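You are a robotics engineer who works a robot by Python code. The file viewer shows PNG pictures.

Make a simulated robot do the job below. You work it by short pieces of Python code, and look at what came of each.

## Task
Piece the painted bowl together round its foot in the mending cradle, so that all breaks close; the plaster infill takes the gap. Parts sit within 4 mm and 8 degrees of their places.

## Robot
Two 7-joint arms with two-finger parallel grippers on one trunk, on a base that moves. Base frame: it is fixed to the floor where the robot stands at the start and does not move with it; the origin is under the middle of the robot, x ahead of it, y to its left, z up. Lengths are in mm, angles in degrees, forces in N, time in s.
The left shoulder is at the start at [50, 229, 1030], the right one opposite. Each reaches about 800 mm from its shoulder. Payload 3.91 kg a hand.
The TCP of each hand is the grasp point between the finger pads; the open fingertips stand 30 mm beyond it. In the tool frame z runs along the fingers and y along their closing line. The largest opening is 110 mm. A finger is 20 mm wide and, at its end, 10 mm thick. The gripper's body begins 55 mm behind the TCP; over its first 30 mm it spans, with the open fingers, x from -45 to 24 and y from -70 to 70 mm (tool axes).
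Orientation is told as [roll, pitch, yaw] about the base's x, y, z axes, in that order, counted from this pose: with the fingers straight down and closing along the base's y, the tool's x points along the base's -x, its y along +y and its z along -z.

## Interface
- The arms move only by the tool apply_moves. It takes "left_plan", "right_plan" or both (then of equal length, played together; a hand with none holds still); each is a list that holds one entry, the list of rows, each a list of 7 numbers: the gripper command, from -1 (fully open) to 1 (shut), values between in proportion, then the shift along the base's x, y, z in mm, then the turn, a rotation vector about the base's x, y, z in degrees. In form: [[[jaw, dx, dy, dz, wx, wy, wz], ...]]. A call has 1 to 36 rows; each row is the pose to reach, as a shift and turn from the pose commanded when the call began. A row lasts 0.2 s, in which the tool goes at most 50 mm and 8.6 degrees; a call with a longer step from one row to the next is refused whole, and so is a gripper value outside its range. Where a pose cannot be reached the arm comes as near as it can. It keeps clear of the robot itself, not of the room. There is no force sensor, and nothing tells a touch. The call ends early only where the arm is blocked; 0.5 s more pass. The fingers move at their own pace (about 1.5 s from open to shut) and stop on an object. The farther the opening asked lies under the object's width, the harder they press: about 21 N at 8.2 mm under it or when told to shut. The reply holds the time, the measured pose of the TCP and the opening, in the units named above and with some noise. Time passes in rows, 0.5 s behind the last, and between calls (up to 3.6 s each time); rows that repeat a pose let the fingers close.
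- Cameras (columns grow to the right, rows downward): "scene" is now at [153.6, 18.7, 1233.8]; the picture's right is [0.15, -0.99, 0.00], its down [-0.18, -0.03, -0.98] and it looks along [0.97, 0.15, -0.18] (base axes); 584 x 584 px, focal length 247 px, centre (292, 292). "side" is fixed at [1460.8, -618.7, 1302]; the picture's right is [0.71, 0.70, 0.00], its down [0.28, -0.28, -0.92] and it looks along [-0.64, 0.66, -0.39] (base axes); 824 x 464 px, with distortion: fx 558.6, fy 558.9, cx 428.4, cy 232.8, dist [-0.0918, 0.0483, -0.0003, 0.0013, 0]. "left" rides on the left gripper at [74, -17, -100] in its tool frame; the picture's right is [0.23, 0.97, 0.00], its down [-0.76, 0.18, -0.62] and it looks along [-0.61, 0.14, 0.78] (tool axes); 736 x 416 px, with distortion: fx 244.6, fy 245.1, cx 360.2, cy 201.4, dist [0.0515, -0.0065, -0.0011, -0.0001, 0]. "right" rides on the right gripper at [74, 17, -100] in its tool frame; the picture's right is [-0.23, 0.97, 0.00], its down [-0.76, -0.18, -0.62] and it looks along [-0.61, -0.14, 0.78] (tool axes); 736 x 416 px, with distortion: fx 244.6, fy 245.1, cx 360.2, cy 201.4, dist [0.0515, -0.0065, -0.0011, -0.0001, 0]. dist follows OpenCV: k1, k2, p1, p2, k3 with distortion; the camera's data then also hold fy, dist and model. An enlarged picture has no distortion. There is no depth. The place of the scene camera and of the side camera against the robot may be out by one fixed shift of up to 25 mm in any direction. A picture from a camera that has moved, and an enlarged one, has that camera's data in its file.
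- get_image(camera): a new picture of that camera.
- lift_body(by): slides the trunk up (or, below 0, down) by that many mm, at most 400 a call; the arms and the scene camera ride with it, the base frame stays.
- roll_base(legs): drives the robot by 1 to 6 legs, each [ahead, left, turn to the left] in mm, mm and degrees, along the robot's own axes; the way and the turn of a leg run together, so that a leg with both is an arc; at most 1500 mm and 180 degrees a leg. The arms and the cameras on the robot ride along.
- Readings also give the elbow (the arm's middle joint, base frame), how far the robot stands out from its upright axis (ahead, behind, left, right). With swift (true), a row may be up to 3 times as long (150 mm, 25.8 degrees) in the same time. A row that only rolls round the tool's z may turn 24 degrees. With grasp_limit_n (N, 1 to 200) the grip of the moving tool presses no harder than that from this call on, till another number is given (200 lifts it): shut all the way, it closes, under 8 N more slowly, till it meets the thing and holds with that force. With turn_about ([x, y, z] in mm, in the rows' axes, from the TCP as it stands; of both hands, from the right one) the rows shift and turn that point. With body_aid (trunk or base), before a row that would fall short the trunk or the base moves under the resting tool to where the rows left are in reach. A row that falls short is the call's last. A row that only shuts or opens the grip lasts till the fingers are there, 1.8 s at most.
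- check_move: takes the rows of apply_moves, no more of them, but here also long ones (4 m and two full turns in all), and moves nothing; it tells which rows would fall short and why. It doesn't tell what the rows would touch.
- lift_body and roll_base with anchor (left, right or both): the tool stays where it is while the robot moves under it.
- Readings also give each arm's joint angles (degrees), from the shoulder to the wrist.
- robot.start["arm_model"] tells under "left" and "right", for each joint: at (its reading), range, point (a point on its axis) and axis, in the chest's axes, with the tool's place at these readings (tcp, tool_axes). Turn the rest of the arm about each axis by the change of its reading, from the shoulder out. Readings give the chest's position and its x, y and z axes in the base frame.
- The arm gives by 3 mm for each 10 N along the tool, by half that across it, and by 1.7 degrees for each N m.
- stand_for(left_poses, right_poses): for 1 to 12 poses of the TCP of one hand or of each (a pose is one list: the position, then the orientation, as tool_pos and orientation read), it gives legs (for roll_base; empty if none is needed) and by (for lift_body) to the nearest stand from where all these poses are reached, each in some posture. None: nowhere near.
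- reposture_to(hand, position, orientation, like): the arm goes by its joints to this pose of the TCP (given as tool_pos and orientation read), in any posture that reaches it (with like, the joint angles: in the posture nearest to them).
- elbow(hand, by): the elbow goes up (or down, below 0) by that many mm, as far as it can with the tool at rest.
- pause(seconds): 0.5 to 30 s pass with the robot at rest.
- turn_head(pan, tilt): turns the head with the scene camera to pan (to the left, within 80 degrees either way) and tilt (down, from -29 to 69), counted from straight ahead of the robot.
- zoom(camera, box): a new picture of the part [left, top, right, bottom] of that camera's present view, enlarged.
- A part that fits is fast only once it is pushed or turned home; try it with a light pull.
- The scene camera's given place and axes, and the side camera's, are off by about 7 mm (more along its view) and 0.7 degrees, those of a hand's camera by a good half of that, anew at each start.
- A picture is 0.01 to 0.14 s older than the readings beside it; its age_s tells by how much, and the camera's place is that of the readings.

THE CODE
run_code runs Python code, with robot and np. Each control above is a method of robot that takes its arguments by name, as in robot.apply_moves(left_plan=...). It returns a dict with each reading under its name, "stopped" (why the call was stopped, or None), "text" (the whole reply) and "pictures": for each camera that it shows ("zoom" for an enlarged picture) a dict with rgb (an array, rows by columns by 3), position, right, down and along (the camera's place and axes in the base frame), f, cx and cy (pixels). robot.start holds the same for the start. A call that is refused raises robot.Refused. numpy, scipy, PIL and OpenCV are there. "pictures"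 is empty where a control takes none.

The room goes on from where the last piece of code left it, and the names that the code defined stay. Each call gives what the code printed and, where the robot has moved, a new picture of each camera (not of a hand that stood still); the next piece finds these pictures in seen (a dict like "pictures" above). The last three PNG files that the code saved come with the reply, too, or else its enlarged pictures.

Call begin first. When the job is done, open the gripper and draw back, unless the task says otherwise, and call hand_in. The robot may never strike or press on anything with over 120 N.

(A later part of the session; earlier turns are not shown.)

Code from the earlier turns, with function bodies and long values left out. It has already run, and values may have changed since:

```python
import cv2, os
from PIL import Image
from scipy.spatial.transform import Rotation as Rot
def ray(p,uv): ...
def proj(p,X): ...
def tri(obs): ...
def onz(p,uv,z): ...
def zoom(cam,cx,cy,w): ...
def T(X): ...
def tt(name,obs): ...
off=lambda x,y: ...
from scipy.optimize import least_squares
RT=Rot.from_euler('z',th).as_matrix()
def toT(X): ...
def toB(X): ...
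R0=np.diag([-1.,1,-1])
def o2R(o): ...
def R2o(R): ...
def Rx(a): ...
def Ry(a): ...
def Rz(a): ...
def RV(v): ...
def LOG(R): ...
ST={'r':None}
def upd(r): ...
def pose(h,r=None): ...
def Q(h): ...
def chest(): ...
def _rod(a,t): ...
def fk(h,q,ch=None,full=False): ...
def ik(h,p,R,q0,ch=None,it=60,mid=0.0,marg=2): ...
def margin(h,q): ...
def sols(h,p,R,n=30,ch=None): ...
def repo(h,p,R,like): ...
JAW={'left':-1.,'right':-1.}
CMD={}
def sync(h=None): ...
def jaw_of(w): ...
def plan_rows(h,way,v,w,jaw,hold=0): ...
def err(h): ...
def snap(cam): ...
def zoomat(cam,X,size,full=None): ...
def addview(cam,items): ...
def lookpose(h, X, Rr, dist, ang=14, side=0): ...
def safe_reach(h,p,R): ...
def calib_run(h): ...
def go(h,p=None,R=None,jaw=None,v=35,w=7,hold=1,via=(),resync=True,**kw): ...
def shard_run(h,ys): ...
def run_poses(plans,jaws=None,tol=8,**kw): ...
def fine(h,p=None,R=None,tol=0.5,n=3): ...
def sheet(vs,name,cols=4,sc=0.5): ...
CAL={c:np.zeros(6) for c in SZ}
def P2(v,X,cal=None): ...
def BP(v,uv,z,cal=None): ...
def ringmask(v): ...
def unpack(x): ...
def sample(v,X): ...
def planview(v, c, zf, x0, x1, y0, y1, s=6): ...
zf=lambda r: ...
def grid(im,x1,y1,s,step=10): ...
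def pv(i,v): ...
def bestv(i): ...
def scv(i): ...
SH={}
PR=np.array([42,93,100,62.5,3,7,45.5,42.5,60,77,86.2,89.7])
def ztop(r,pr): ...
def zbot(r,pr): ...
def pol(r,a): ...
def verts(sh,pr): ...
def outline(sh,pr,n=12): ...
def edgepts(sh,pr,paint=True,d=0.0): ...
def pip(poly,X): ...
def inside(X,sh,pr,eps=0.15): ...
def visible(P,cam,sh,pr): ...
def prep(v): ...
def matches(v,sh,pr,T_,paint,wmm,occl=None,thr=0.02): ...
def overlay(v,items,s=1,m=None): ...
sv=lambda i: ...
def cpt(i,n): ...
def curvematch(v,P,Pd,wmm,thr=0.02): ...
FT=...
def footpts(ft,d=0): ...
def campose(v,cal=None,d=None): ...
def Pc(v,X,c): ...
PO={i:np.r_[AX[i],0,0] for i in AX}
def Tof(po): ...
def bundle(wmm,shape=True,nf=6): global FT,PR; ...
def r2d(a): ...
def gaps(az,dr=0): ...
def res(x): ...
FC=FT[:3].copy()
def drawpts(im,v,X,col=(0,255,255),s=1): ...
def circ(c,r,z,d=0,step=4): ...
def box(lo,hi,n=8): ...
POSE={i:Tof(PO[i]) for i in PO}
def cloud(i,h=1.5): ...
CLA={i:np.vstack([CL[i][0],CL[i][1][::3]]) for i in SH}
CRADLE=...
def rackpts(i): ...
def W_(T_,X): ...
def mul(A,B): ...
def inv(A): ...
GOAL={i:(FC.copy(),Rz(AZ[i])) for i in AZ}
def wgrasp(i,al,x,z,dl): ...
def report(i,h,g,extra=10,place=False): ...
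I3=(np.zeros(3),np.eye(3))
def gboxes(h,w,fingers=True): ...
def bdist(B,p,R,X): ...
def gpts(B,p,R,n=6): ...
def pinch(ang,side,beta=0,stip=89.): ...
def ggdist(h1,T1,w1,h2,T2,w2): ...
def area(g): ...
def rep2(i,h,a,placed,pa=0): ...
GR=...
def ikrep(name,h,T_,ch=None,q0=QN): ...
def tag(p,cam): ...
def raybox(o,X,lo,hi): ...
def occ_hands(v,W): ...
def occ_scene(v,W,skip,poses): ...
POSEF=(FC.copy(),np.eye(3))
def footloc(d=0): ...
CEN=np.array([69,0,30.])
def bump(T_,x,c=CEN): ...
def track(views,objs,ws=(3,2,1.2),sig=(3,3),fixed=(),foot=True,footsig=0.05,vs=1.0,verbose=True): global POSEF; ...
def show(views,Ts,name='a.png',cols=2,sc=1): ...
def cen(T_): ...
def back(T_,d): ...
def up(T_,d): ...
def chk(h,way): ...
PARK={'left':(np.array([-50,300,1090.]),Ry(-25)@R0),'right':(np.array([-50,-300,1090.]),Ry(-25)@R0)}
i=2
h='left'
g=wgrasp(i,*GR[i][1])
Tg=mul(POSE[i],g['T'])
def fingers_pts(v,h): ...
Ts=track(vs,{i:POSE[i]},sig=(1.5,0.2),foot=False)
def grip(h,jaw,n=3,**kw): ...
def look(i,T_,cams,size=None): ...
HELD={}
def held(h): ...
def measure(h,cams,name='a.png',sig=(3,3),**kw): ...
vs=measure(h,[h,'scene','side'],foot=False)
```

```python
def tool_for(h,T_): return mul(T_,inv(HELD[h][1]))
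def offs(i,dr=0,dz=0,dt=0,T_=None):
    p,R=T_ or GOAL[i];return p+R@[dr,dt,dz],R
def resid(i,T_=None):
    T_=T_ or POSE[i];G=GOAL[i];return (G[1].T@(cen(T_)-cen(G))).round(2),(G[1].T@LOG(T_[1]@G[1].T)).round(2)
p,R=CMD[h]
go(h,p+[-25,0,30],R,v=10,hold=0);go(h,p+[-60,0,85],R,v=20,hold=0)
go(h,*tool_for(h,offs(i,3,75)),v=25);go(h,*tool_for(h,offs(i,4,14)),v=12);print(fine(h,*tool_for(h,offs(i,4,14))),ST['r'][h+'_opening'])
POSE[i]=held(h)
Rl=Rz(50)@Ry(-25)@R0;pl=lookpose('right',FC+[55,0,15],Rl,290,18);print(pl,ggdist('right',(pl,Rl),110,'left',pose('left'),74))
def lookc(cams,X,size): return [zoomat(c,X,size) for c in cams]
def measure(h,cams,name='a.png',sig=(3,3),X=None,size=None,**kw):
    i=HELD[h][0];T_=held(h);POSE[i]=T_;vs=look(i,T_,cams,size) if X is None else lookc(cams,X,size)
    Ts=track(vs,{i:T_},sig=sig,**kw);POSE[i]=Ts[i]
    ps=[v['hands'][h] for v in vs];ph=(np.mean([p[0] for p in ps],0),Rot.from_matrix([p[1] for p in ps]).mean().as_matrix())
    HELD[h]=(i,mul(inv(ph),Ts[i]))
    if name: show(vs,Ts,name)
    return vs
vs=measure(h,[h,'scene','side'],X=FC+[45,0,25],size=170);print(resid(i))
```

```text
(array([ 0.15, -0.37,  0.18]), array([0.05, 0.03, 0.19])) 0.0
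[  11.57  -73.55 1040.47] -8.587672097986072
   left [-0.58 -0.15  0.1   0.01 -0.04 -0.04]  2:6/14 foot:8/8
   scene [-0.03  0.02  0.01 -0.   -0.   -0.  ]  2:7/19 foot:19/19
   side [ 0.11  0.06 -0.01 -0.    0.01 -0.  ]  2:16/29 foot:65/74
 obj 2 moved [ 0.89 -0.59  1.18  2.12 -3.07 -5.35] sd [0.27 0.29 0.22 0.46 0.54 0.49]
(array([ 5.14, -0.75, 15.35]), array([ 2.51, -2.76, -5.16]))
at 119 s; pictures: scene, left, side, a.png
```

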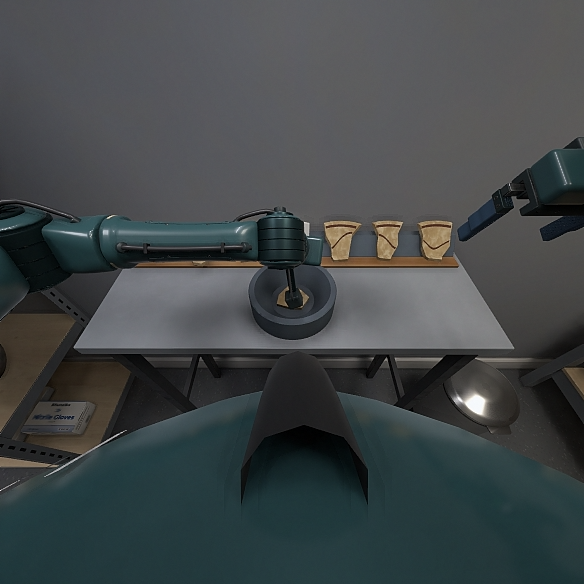

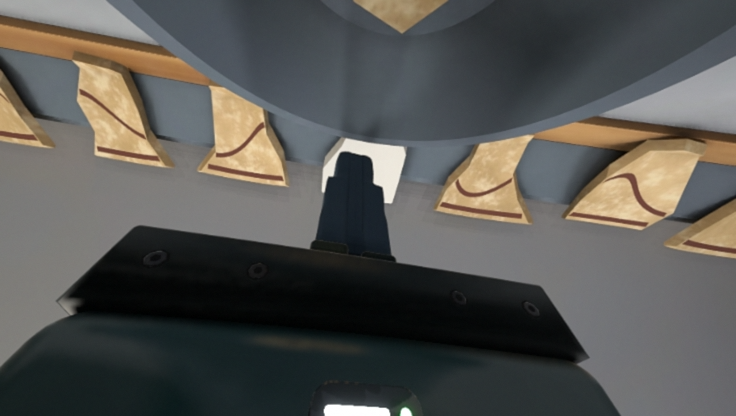

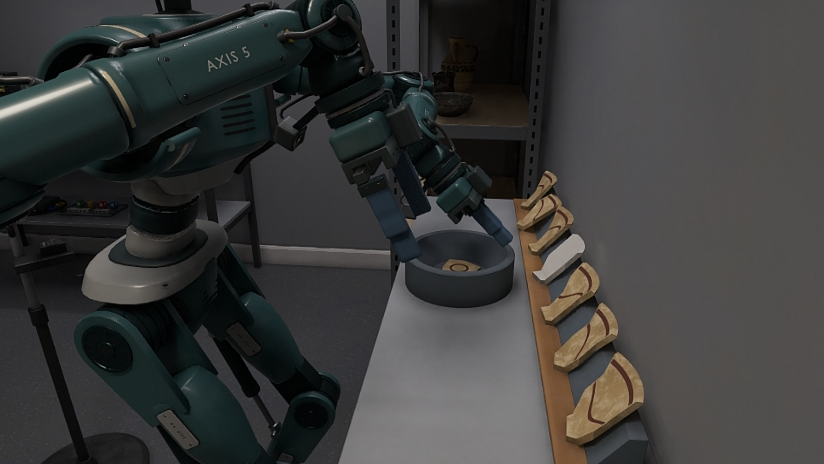

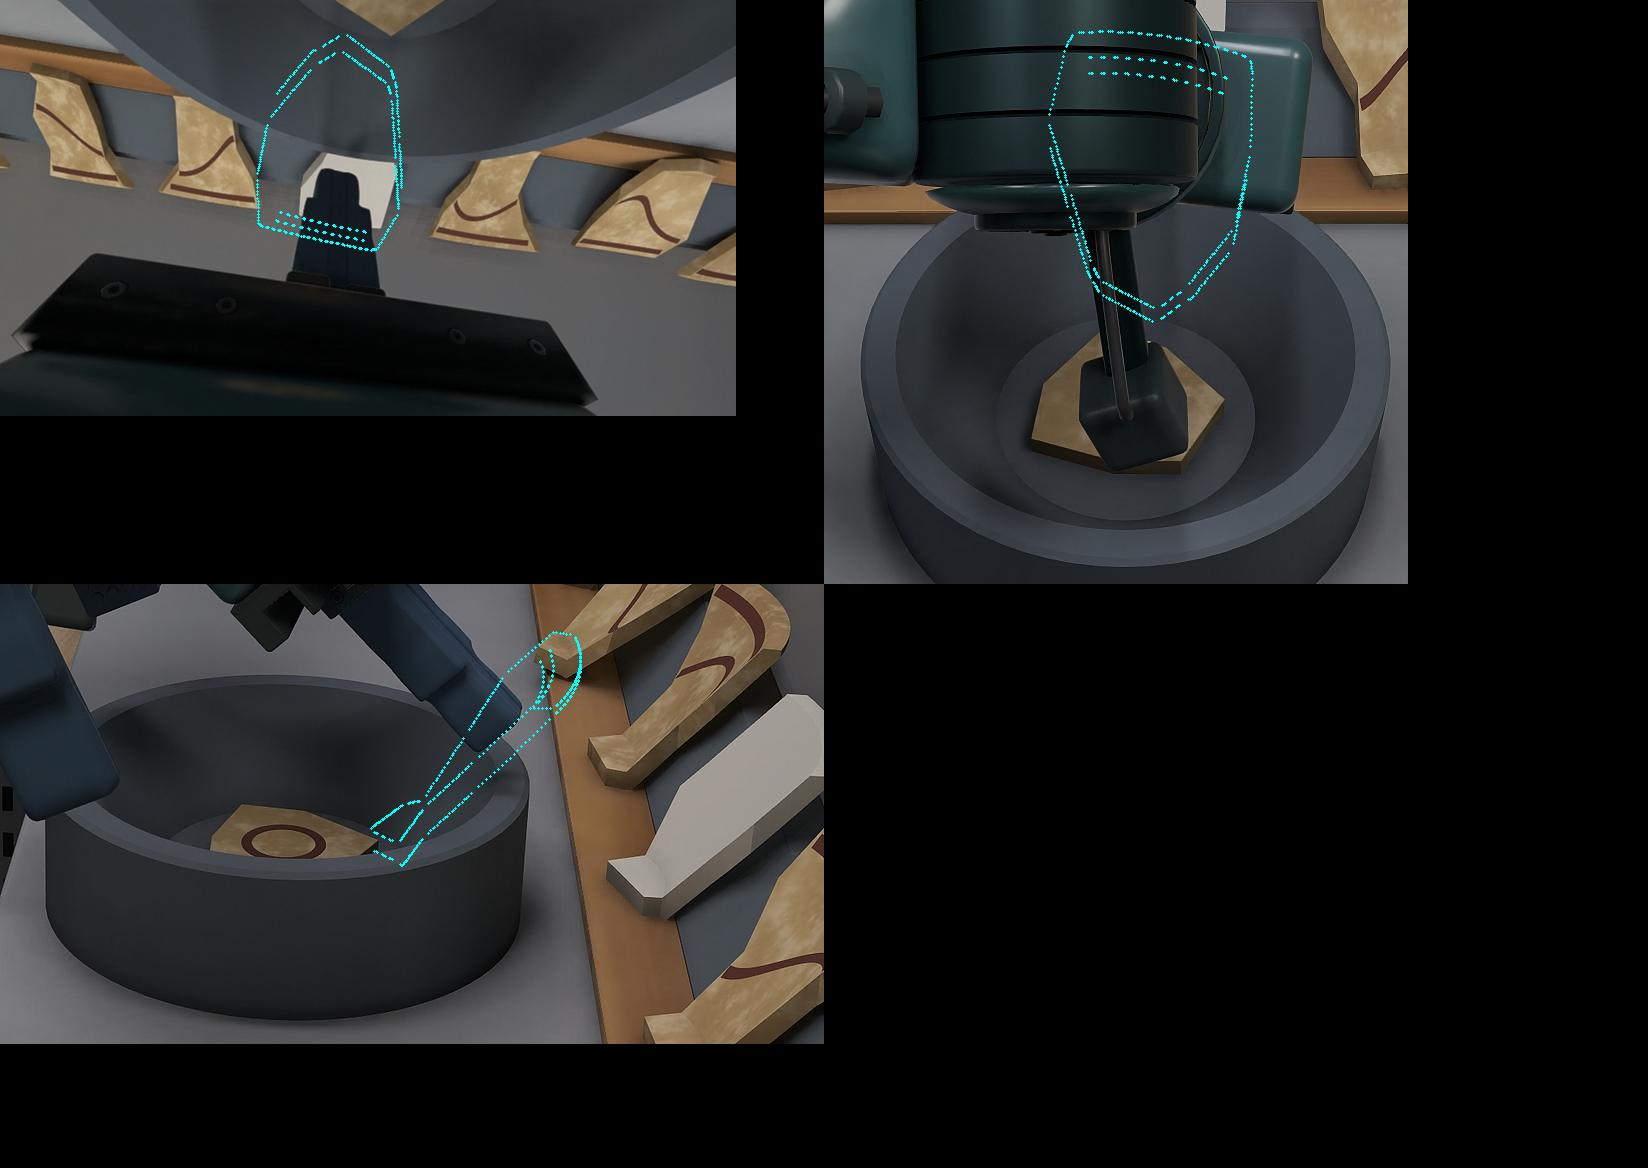

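```python
HELD.pop(h);POSE[2]=Tof(PO[2])
p,R=CMD[h];go(h,p+[-20,0,80],R,v=25,hold=0)
Rl=Ry(-15)@R0;go(h,lookpose(h,cen(POSE[2]),Rl,240,14),Rl,jaw=-1,hold=3)
vs=look(2,POSE[2],[h,'scene','side'],170);sheet(vs,'a.png',2,1)
```

```text
at 123 s; pictures: scene, left, side, a.png
```

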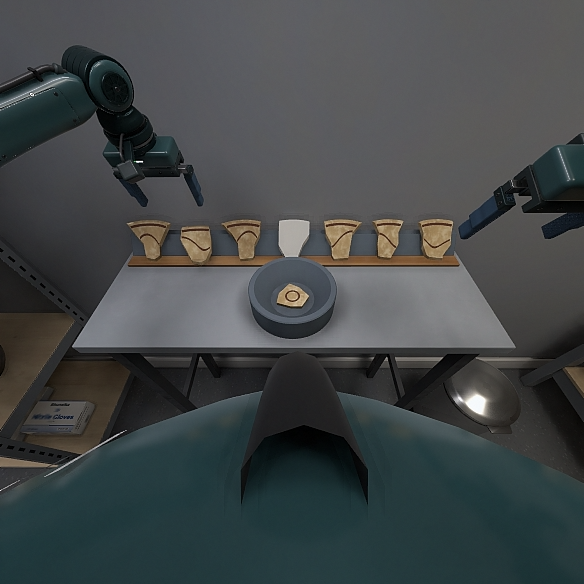

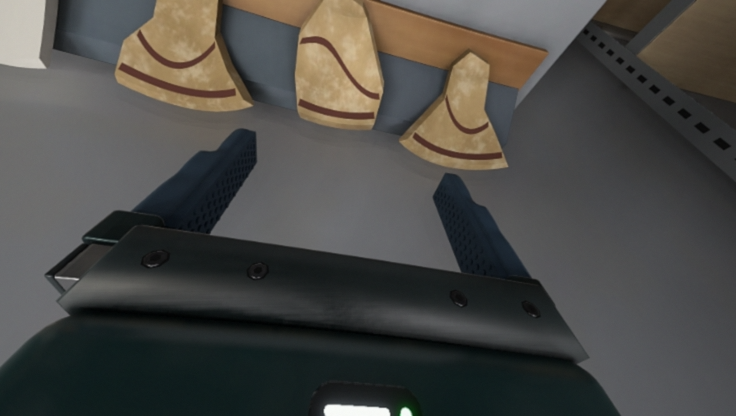

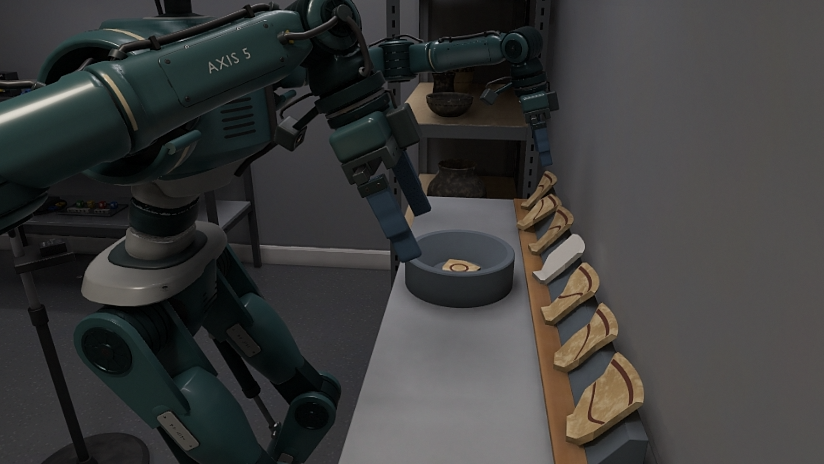

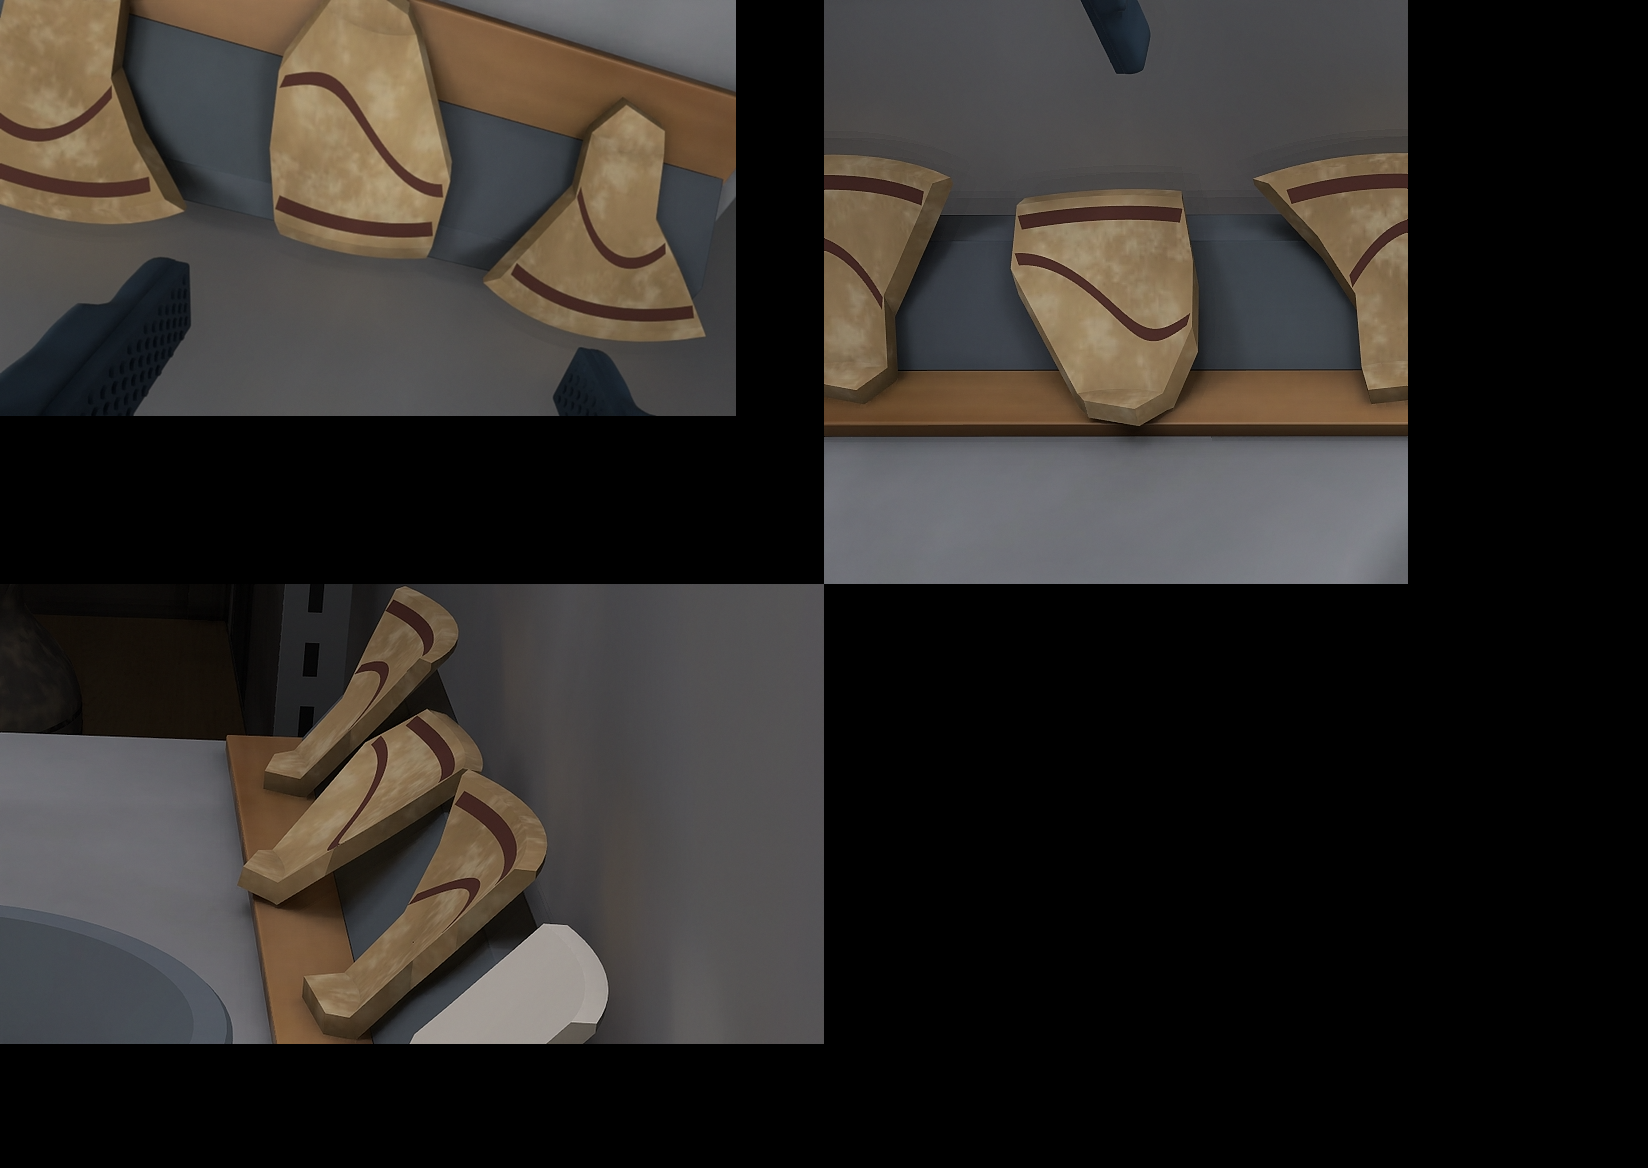

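```python
fs=sorted(os.listdir('pics'));print(len(fs),fs[-90:])
```

```text
478 ['215_zoom.json', '215_zoom.png', '216_left.json', '216_left.png', '216_right.json', '216_right.png', '216_scene.json', '216_scene.png', '216_side.json', '216_side.png', '221_left.json', '221_left.png', '222_zoom.json', '222_zoom.png', '223_scene.json', '223_scene.png', '224_zoom.json', '224_zoom.png', '225_side.json', '225_side.png', '226_zoom.json', '226_zoom.png', '227_left.json', '227_left.png', '227_right.json', '227_right.png', '227_scene.json', '227_scene.png', '227_side.json', '227_side.png', '231_left.json', '231_left.png', '232_zoom.json', '232_zoom.png', '233_scene.json', '233_scene.png', '234_zoom.json', '234_zoom.png', '235_side.json', '235_side.png', '236_zoom.json', '236_zoom.png', '237_left.json', '237_left.png', '237_right.json', '237_right.png', '237_scene.json', '237_scene.png', '237_side.json', '237_side.png', '244_left.json', '244_left.png', '245_zoom.json', '245_zoom.png', '246_scene.json', '246_scene.png', '247_zoom.json', '247_zoom.png', '248_side.json', '248_side.png', '249_zoom.json', '249_zoom.png', '250_left.json', '250_left.png', '250_right.json', '250_right.png', '250_scene.json', '250_scene.png', '250_side.json', '250_side.png', '253_left.json', '253_left.png', '254_zoom.json', '254_zoom.png', '255_scene.json', '255_scene.png', '256_zoom.json', '256_zoom.png', '257_side.json', '257_side.png', '258_zoom.json', '258_zoom.png', '259_left.json', '259_left.png', '259_right.json', '259_right.png', '259_scene.json', '259_scene.png', '259_side.json', '259_side.png']
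at 123 s; pictures: none, as the robot has not moved
```

```python
a=np.array(Image.open('pics/231_left.png').convert('RGB'));b=np.array(Image.open('pics/237_left.png').convert('RGB'));c=np.array(Image.open('pics/227_left.png').convert('RGB'))
cr=lambda im:cv2.resize(im[10:230,250:470],None,fx=3,fy=3,interpolation=cv2.INTER_CUBIC)
d=np.clip(128+3*(a.astype(int)-b),0,255).astype(np.uint8)
sheet([cr(c),cr(a),cr(b),cr(d)],'b.png',2,1)
print(open('pics/231_left.json').read(),open('pics/237_left.json').read())
def pnp(i,T0,obs):
    def pt(n):
        L,R_=verts(SH[i],PR);xy=(L if n[0]=='L' else R_)[int(n[1])];r=np.hypot(*xy);return np.r_[xy,zbot(r,PR) if n[-1]=='b' else ztop(r,PR)]
    f=lambda x:np.concatenate([P2(v,W_(bump(T0,x),pt(n)[None]))[0]-uv for v,n,uv in obs])
    s=least_squares(f,np.zeros(6));print(s.x,s.fun);return bump(T0,s.x)
vl,vc,vd=vs
T2=pnp(2,POSE[2],[(vc,'R0',(1137-824,408)),(vc,'L0',(1085-824,400)),(vc,'R4',(1182-824,191)),(vd,'R0',(237,884-584)),(vd,'L4',(429,709-584)),(vl,'L4',(428,258)),(vl,'R4',(277,232))])
Ts=track(vs,{2:T2},sig=(3,4),foot=False);POSE[2]=Ts[2];print(cen(POSE[2])-cen(Tof(PO[2])),LOG(POSE[2][1]));show(vs,Ts)
Ts=track(vs,{1:POSE[1],3:POSE[3]},sig=(3,3),foot=False)
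```

```text
{"position": [797.8, 203.4, 951.5], "right": [-0.7233, 0.6726, -0.1562], "down": [-0.0276, 0.1979, 0.9798], "along": [0.69, 0.713, -0.1246], "f": 244.6, "cx": 360.2, "cy": 201.4, "fy": 245.1, "dist": [0.0515, -0.0065, -0.0011, -0.0001, 0], "model": "radial", "age_s": 0.052} {"position": [797.8, 203.4, 951.5], "right": [-0.7233, 0.6726, -0.1562], "down": [-0.0276, 0.1979, 0.9798], "along": [0.69, 0.713, -0.1246], "f": 244.6, "cx": 360.2, "cy": 201.4, "fy": 245.1, "dist": [0.0515, -0.0065, -0.0011, -0.0001, 0], "model": "radial", "age_s": 0.052}
[-13.17   0.8   -6.06   2.14   9.47   5.15] [ 2.72  6.87  1.36  4.72 -1.42  0.9   5.93 -8.    5.21 -4.26 -1.21 -3.77  1.31 -1.27]
   left [-0.01  0.04 -0.    0.01 -0.    0.01]  2:112/113
   scene [ 0.08  0.02  0.04 -0.    0.    0.  ]  2:134/137
   side [-0.02 -0.02  0.02  0.   -0.   -0.  ]  2:123/126
 obj 2 moved [ 1.52  0.23 -0.02 -2.85  3.64 -2.19] sd [0.35 0.45 0.35 0.1  0.1  0.1 ]
[-11.65   1.03  -6.08] [-0.26 13.14  2.64]
   left [ 0.08  0.13 -0.28 -0.01 -0.   -0.07]  1:125/130 3:74/74
   scene [-0.01 -0.    0.24 -0.    0.01  0.  ]  1:81/83 3:68/68
   side [-0.    0.04 -0.01  0.   -0.    0.  ]  1:116/121 3:129/132
 obj 1 moved [-0.1  -0.39  0.12  0.04 -0.06 -0.01] sd [0.37 0.42 0.36 0.08 0.09 0.08]
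 obj 3 moved [ 0.03  0.08 -0.1  -0.13  0.07  0.02] sd [0.33 0.41 0.32 0.09 0.1  0.1 ]
at 123 s; pictures: b.png, a.png
```

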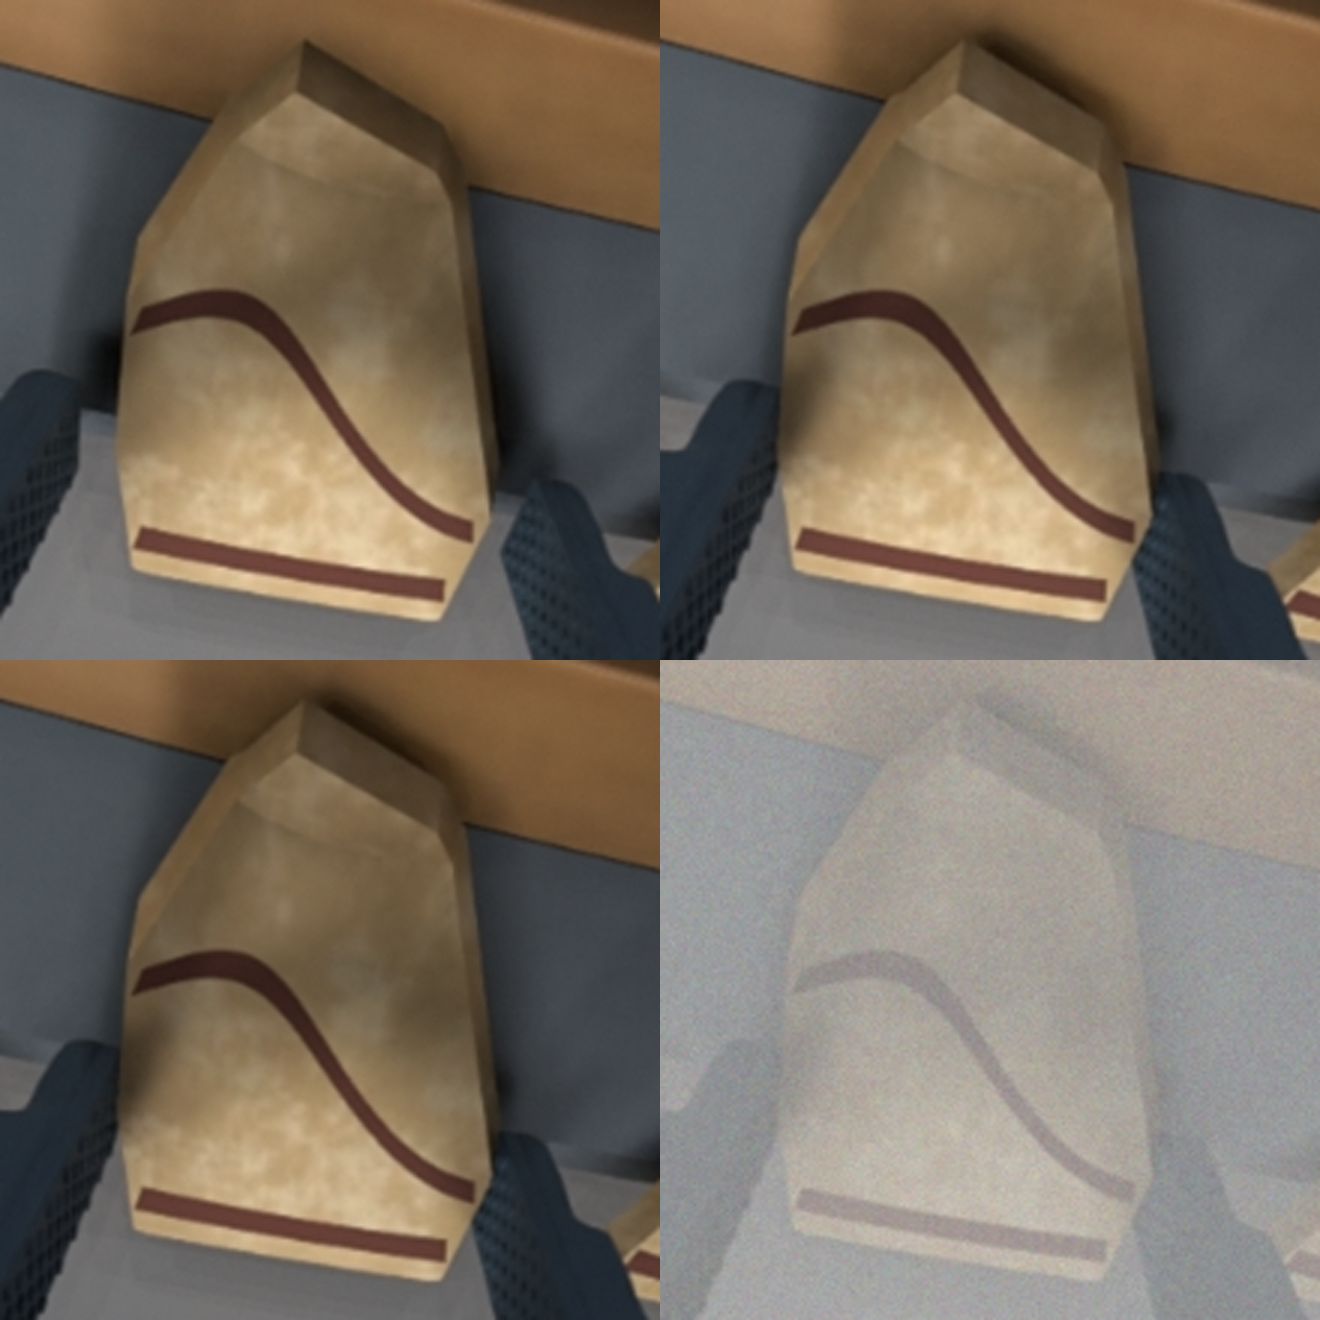

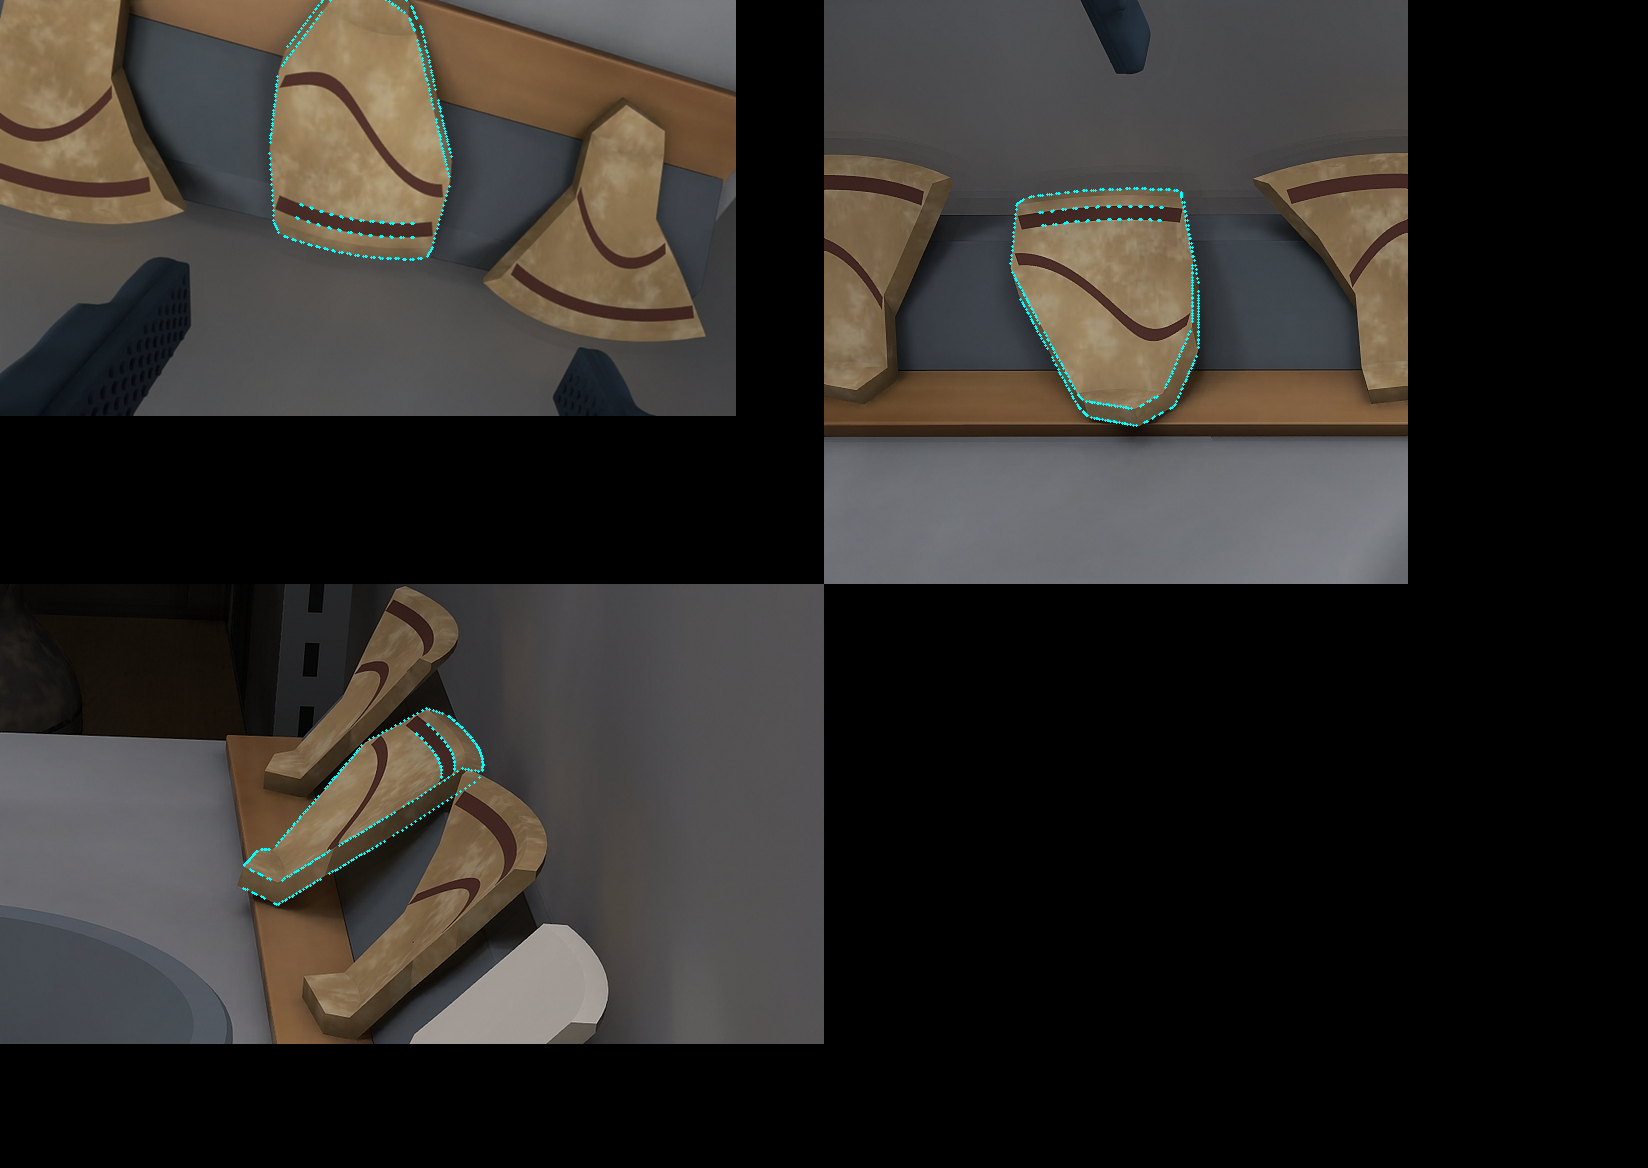

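```python
for a in[(45,75,41,-2),(45,78,33,-1),(45,79,31,1),(52,79,32,1),(52,75,28,-1),(52,73,26,-2),(58,77,31,0)]: rep2(2,'left',a,[])
def envclear(h,T_,w,skip=(),extra=None):
    B=gboxes(h,w);G=gpts(B,*T_);o={'wall':230-G[:,0].max(),'table':G[:,2].min()-849,'cradle':bdist(B,*T_,CRADLE).min()}
    o['rack']=min(bdist(B,*T_,rackpts(j)[::3]).min() for j in(1,2,3,4,5,6,7))
    ps=dict(POSE);ps.update(extra or{})
    d={j:bdist(B,*T_,W_(ps[j],CLA[j])).min() for j in ps if j not in skip};j=min(d,key=d.get);o['s%d'%j]=d[j]
    return {k:round(float(v),1) for k,v in o.items()}
for ang in(-6,0):
  for beta in(-50,-40,-30,-20,20,30,40,50):
    for side in(-1,):
        T_=mul(GOAL[2],pinch(ang,side,beta));print(ang,beta,side,envclear('right',T_,20,skip=[2]),'self',bdist(gboxes('right',20),*pinch(ang,side,beta),CLA[2]).min().round(1));ikrep('','right',T_)
```

```text
2 (45, 75, 41, -2) {'w': 73.7, 'self': 5.0, 'rack': 6.4, 'cradle': 117.0, 'wall': 54.0, 'nb': 17.3, 'cA': 'x -4..10 z 22..30', 'cB': 'x -2..10 z 25..30', 'hand': 35.6}
2 (45, 78, 33, -1) {'w': 73.8, 'self': 5.0, 'rack': -0.2, 'cradle': 114.0, 'wall': 53.0, 'nb': 17.2, 'cA': 'x -8..8 z 15..23', 'cB': 'x -6..10 z 17..25', 'hand': 35.7}
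2 (45, 79, 31, 1) {'w': 73.8, 'self': 5.0, 'rack': -2.5, 'cradle': 113.0, 'wall': 50.0, 'nb': 16.7, 'cA': 'x -8..7 z 14..22', 'cB': 'x -6..10 z 14..22', 'hand': 35.8}
2 (52, 79, 32, 1) {'w': 73.8, 'self': 5.0, 'rack': -1.6, 'cradle': 106.0, 'wall': 51.0, 'nb': 17.9, 'cA': 'x -9..6 z 15..22', 'cB': 'x -7..10 z 14..22', 'hand': 35.9}
2 (52, 75, 28, -1) {'w': 73.8, 'self': 5.0, 'rack': 1.5, 'cradle': 104.0, 'wall': 57.0, 'nb': 23.1, 'cA': 'x -9..2 z 14..22', 'cB': 'x -10..10 z 15..24', 'hand': 37.0}
2 (52, 73, 26, -2) {'w': 73.7, 'self': 5.0, 'rack': 3.2, 'cradle': 103.0, 'wall': 61.0, 'nb': 24.7, 'cA': 'x -10..-1 z 14..22', 'cB': 'x -10..10 z 16..25', 'hand': 37.8}
2 (58, 77, 31, 0) {'w': 73.8, 'self': 5.0, 'rack': 1.2, 'cradle': 99.0, 'wall': 55.0, 'nb': 21.7, 'cA': 'x -10..4 z 16..23', 'cB': 'x -10..10 z 14..24', 'hand': 36.7}
-6 -50 -1 {'wall': 30.0, 'table': 55.1, 'cradle': 4.5, 'rack': 29.1, 's5': 12.4} self 4.4
               r [ 59.  19. -52.  57. 109. -81. -35.] err 0.0 marg 34 elbow [-142. -313. 1026.] wrist [ 133. -191. 1034.]
-6 -40 -1 {'wall': 6.1, 'table': 55.2, 'cradle': 4.6, 'rack': 29.4, 's5': 11.7} self 4.8
               r [ 66.  15. -60.  49. 110. -88. -36.] err 0.0 marg 27 elbow [-121. -291. 1057.] wrist [ 154. -169. 1055.]
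-6 -30 -1 {'wall': -14.6, 'table': 55.6, 'cradle': 5.1, 'rack': 30.3, 's5': 11.6} self 5.4
               r [ 73.   9. -66.  37. 110. -95. -40.] err 0.0 marg 20 elbow [-105. -255. 1087.] wrist [ 173. -143. 1072.]
-6 -20 -1 {'wall': -31.6, 'table': 56.3, 'cradle': 6.1, 'rack': 33.5, 's5': 11.7} self 5.7
               r [  79.   -4.  -68.   14.  102. -105.  -50.] err 0.0 marg 10 elbow [-100. -184. 1119.] wrist [ 190. -112. 1084.]
-6 20 -1 {'wall': -53.6, 'table': 56.3, 'cradle': 6.2, 'rack': 31.8, 's4': 4.4} self 5.7
               r [  86.  -20. -101.    4.  108. -113.  -57.] err 79.5 marg 2 elbow [-121. -100. 1145.] wrist [ 160.    6. 1124.]
-6 30 -1 {'wall': -55.5, 'table': 55.6, 'cradle': 5.2, 'rack': 24.4, 's4': 0.2} self 5.3
               r [  86.  -21. -107.    4.  107. -113.  -59.] err 92.7 marg 2 elbow [-122.  -97. 1145.] wrist [ 158.   11. 1125.]
-6 40 -1 {'wall': -53.0, 'table': 55.2, 'cradle': 4.6, 'rack': 15.7, 's4': -4.1} self 4.7
               r [  86.  -21. -112.    4.  104. -113.  -62.] err 119.2 marg 2 elbow [-122.  -98. 1142.] wrist [ 158.   11. 1121.]
-6 50 -1 {'wall': -45.5, 'table': 55.1, 'cradle': 4.4, 'rack': 7.1, 's4': -5.6} self 3.7
               r [  85.  -21. -118.    4.  101. -113.  -66.] err 153.9 marg 2 elbow [-122.  -99. 1135.] wrist [ 157.   10. 1111.]
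0 -50 -1 {'wall': 8.2, 'table': 55.1, 'cradle': 4.5, 'rack': 22.4, 's5': 7.6} self 3.7
               r [ 63.  14. -54.  47. 111. -87. -42.] err 0.0 marg 28 elbow [-127. -286. 1040.] wrist [ 153. -176. 1034.]
0 -40 -1 {'wall': -12.2, 'table': 55.2, 'cradle': 4.6, 'rack': 22.7, 's5': 7.6} self 4.7
               r [ 70.   9. -61.  37. 110. -94. -44.] err 0.0 marg 21 elbow [-110. -257. 1072.] wrist [ 172. -152. 1055.]
0 -30 -1 {'wall': -29.0, 'table': 55.6, 'cradle': 5.1, 'rack': 26.0, 's5': 7.6} self 5.3
               r [  77.   -1.  -65.   19.  106. -102.  -51.] err 0.0 marg 13 elbow [-100. -202. 1106.] wrist [ 188. -124. 1072.]
0 -20 -1 {'wall': -41.6, 'table': 56.3, 'cradle': 6.1, 'rack': 31.9, 's5': 10.8} self 5.7
               r [  79.   -1.  -72.   24.  106. -105.  -48.] err 20.6 marg 10 elbow [ -99. -202. 1114.] wrist [ 182.  -98. 1091.]
0 20 -1 {'wall': -53.1, 'table': 56.3, 'cradle': 6.2, 'rack': 31.8, 's4': 3.7} self 5.7
               r [  86.  -21. -103.    4.  107. -113.  -62.] err 82.3 marg 2 elbow [-122.  -97. 1146.] wrist [ 158.   12. 1128.]
0 30 -1 {'wall': -51.0, 'table': 55.6, 'cradle': 5.2, 'rack': 24.4, 's4': 0.1} self 5.3
               r [  86.  -21. -108.    4.  104. -113.  -64.] err 104.2 marg 2 elbow [-122.  -98. 1145.] wrist [ 158.   11. 1127.]
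0 40 -1 {'wall': -44.0, 'table': 55.2, 'cradle': 4.6, 'rack': 15.8, 's4': 0.0} self 4.7
               r [  86.  -21. -114.    4.  101. -113.  -67.] err 137.1 marg 2 elbow [-122.  -98. 1141.] wrist [ 158.   10. 1120.]
0 50 -1 {'wall': -32.5, 'table': 55.1, 'cradle': 4.4, 'rack': 10.3, 's3': -2.9} self 3.7
               r [  84.  -21. -120.    4.   97. -113.  -71.] err 171.6 marg 2 elbow [-123.  -99. 1132.] wrist [ 156.    9. 1105.]
at 123 s; pictures: none, as the robot has not moved
```

```python
def inhand(h,v=None,name=None):
    """pose of the held sherd in the tool frame, by the hand's own camera only"""
    i=HELD[h][0];POSE[i]=held(h);v=zoomat(h,cen(POSE[i]),140)
    T0=mul(v['hands'][h],HELD[h][1])
    T_=track([v],{i:T0},sig=(3,4),foot=False,vs=0.01,verbose=False)[i];Tl=mul(inv(v['hands'][h]),T_)
    print('in hand: shift',cen(Tl)-cen(HELD[h][1]),'turn',LOG(Tl[1]@HELD[h][1][1].T),'open',ST['r'][h+'_opening'],'t',ST['r']['clock'])
    if name: show([v],{i:T_},name,1)
    return Tl
i=2;h='left';GR[2]=('left',(52,74.5,28,-1));g=wgrasp(i,*GR[i][1]);Tg=mul(POSE[i],g['T'])
go(h,*back(Tg,70),jaw=jaw_of(g['w']+14));go(h,*back(Tg,28),v=12);print(fine(h,*back(Tg,28)))
go(h,*back(Tg,6),v=5);print(fine(h,*back(Tg,6)));go(h,*Tg,v=3);print(fine(h,*Tg))
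HELD[h]=(i,mul(inv(pose(h)),POSE[i]));HELD[h]=(i,inhand(h))
print(grip(h,1,n=5,grasp_limit_n=6));inhand(h)
print(grip(h,1,n=4,grasp_limit_n=200));inhand(h)
go(h,CMD[h][0]+[-1,0,3.5],v=2,resync=False);inhand(h)
upd(robot.pause(seconds=5));inhand(h,name='a.png')
```

```text
(array([0.98, 0.12, 0.11]), array([-0.35, -0.25, -0.02]))
(array([-0.51, -0.42,  1.24]), array([0.25, 0.17, 0.49]))
(array([ 0.59, -0.13,  0.11]), array([ 0.17,  0.26, -0.08]))
in hand: shift [ 0.71 -0.14  0.01] turn [-0.16 -0.16 -0.07] open 87.9 t 133.2
73.3
in hand: shift [-1.69  0.72  0.94] turn [-0.04 -0.04  0.29] open 73.3 t 135.4
73.1
in hand: shift [-1.74  0.67  0.97] turn [-0.02 -0.03  0.29] open 73.1 t 136.3
in hand: shift [-2.2   1.71  2.23] turn [-0.22  0.11  0.14] open 73.1 t 137.0
in hand: shift [-2.11  1.69  2.12] turn [-0.26  0.16  0.12] open 73.1 t 142.0
at 142 s; pictures: scene, left, side, a.png
```

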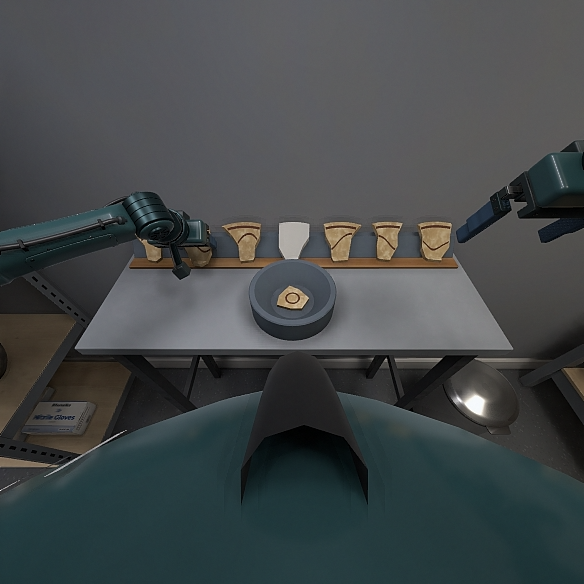

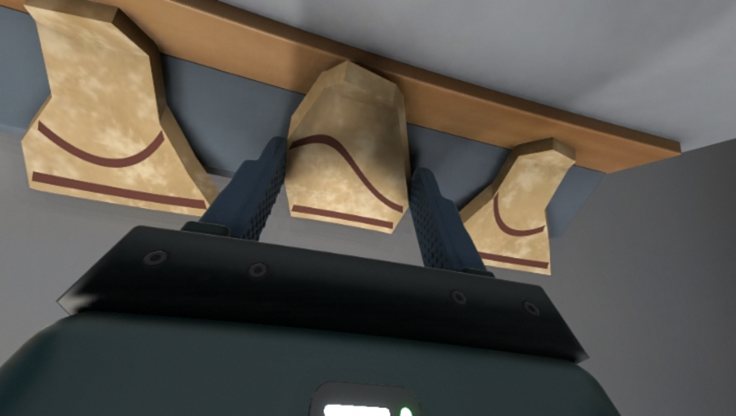

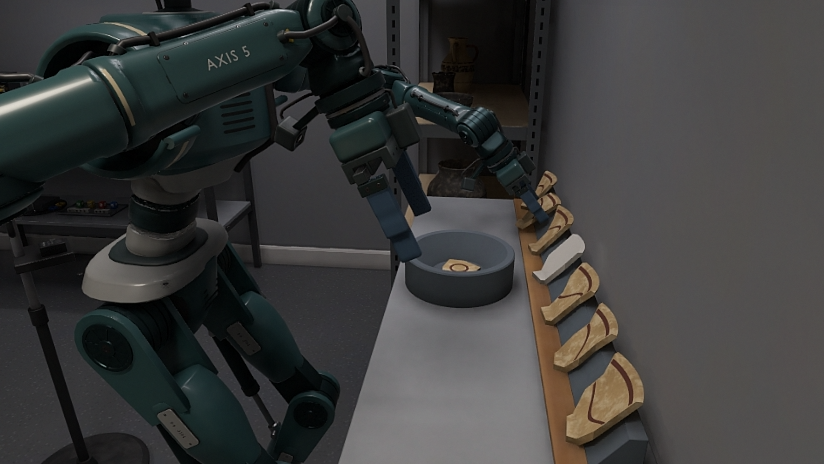

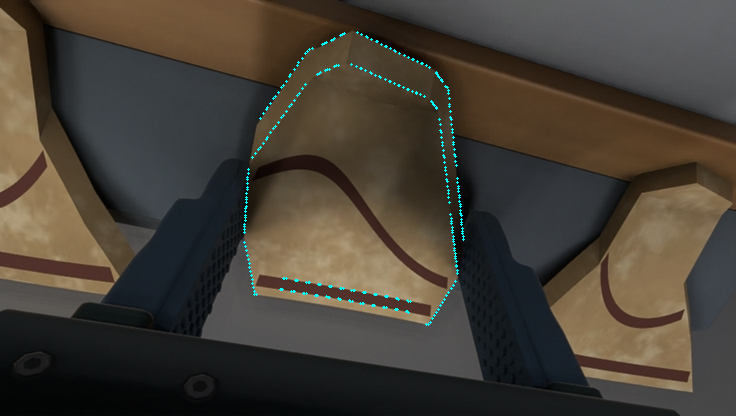

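```python
HELD[h]=(i,inhand(h));P_before=Ts2=None
vs=look(i,held(h),[h,'scene','side']);T_=track(vs,{i:held(h)},foot=False)[i];print('lowest z',W_(T_,CLA[i])[:,2].min())
go(h,CMD[h][0]+[-1,0,2],v=2,resync=False);inhand(h)
p,R=CMD[h]
for d in([0,5,0],[-3,0,4],[-6,0,8]):
    d=np.array(d,float);rows=[(p+d,R),(p,R),(p+d,R),(p,R),(p,R)]
    run_poses({h:rows});inhand(h)
```

```text
in hand: shift [-2.16  1.72  2.18] turn [-0.18  0.13  0.16] open 73.1 t 142.0
   left [ 0.14 -0.03 -0.77  0.01 -0.    0.01]  2:103/105
   scene [-0.11 -0.14 -0.09  0.01 -0.01  0.  ]  2:60/63
   side [ 0.26  0.12 -0.02 -0.01  0.02  0.  ]  2:99/105
 obj 2 moved [-0.81  0.08  0.15 -0.14  0.09 -0.33] sd [0.35 0.44 0.37 0.12 0.11 0.15]
lowest z 859.5375809745204
in hand: shift [ 0.1  -1.48 -1.84] turn [ 0.19 -0.26  0.11] open 73.1 t 142.7
in hand: shift [-0.04 -1.54 -2.08] turn [ 0.21 -0.33  0.13] open 73.1 t 143.9
in hand: shift [-0.16 -1.6  -2.17] turn [ 0.13 -0.41  0.03] open 73.1 t 145.0
in hand: shift [ 1.57 -0.89 -0.09] turn [ 0.05 -0.18  0.13] open 73.1 t 146.1
at 146 s; pictures: scene, side, 301_zoom.png, 304_zoom.png, 307_zoom.png
```

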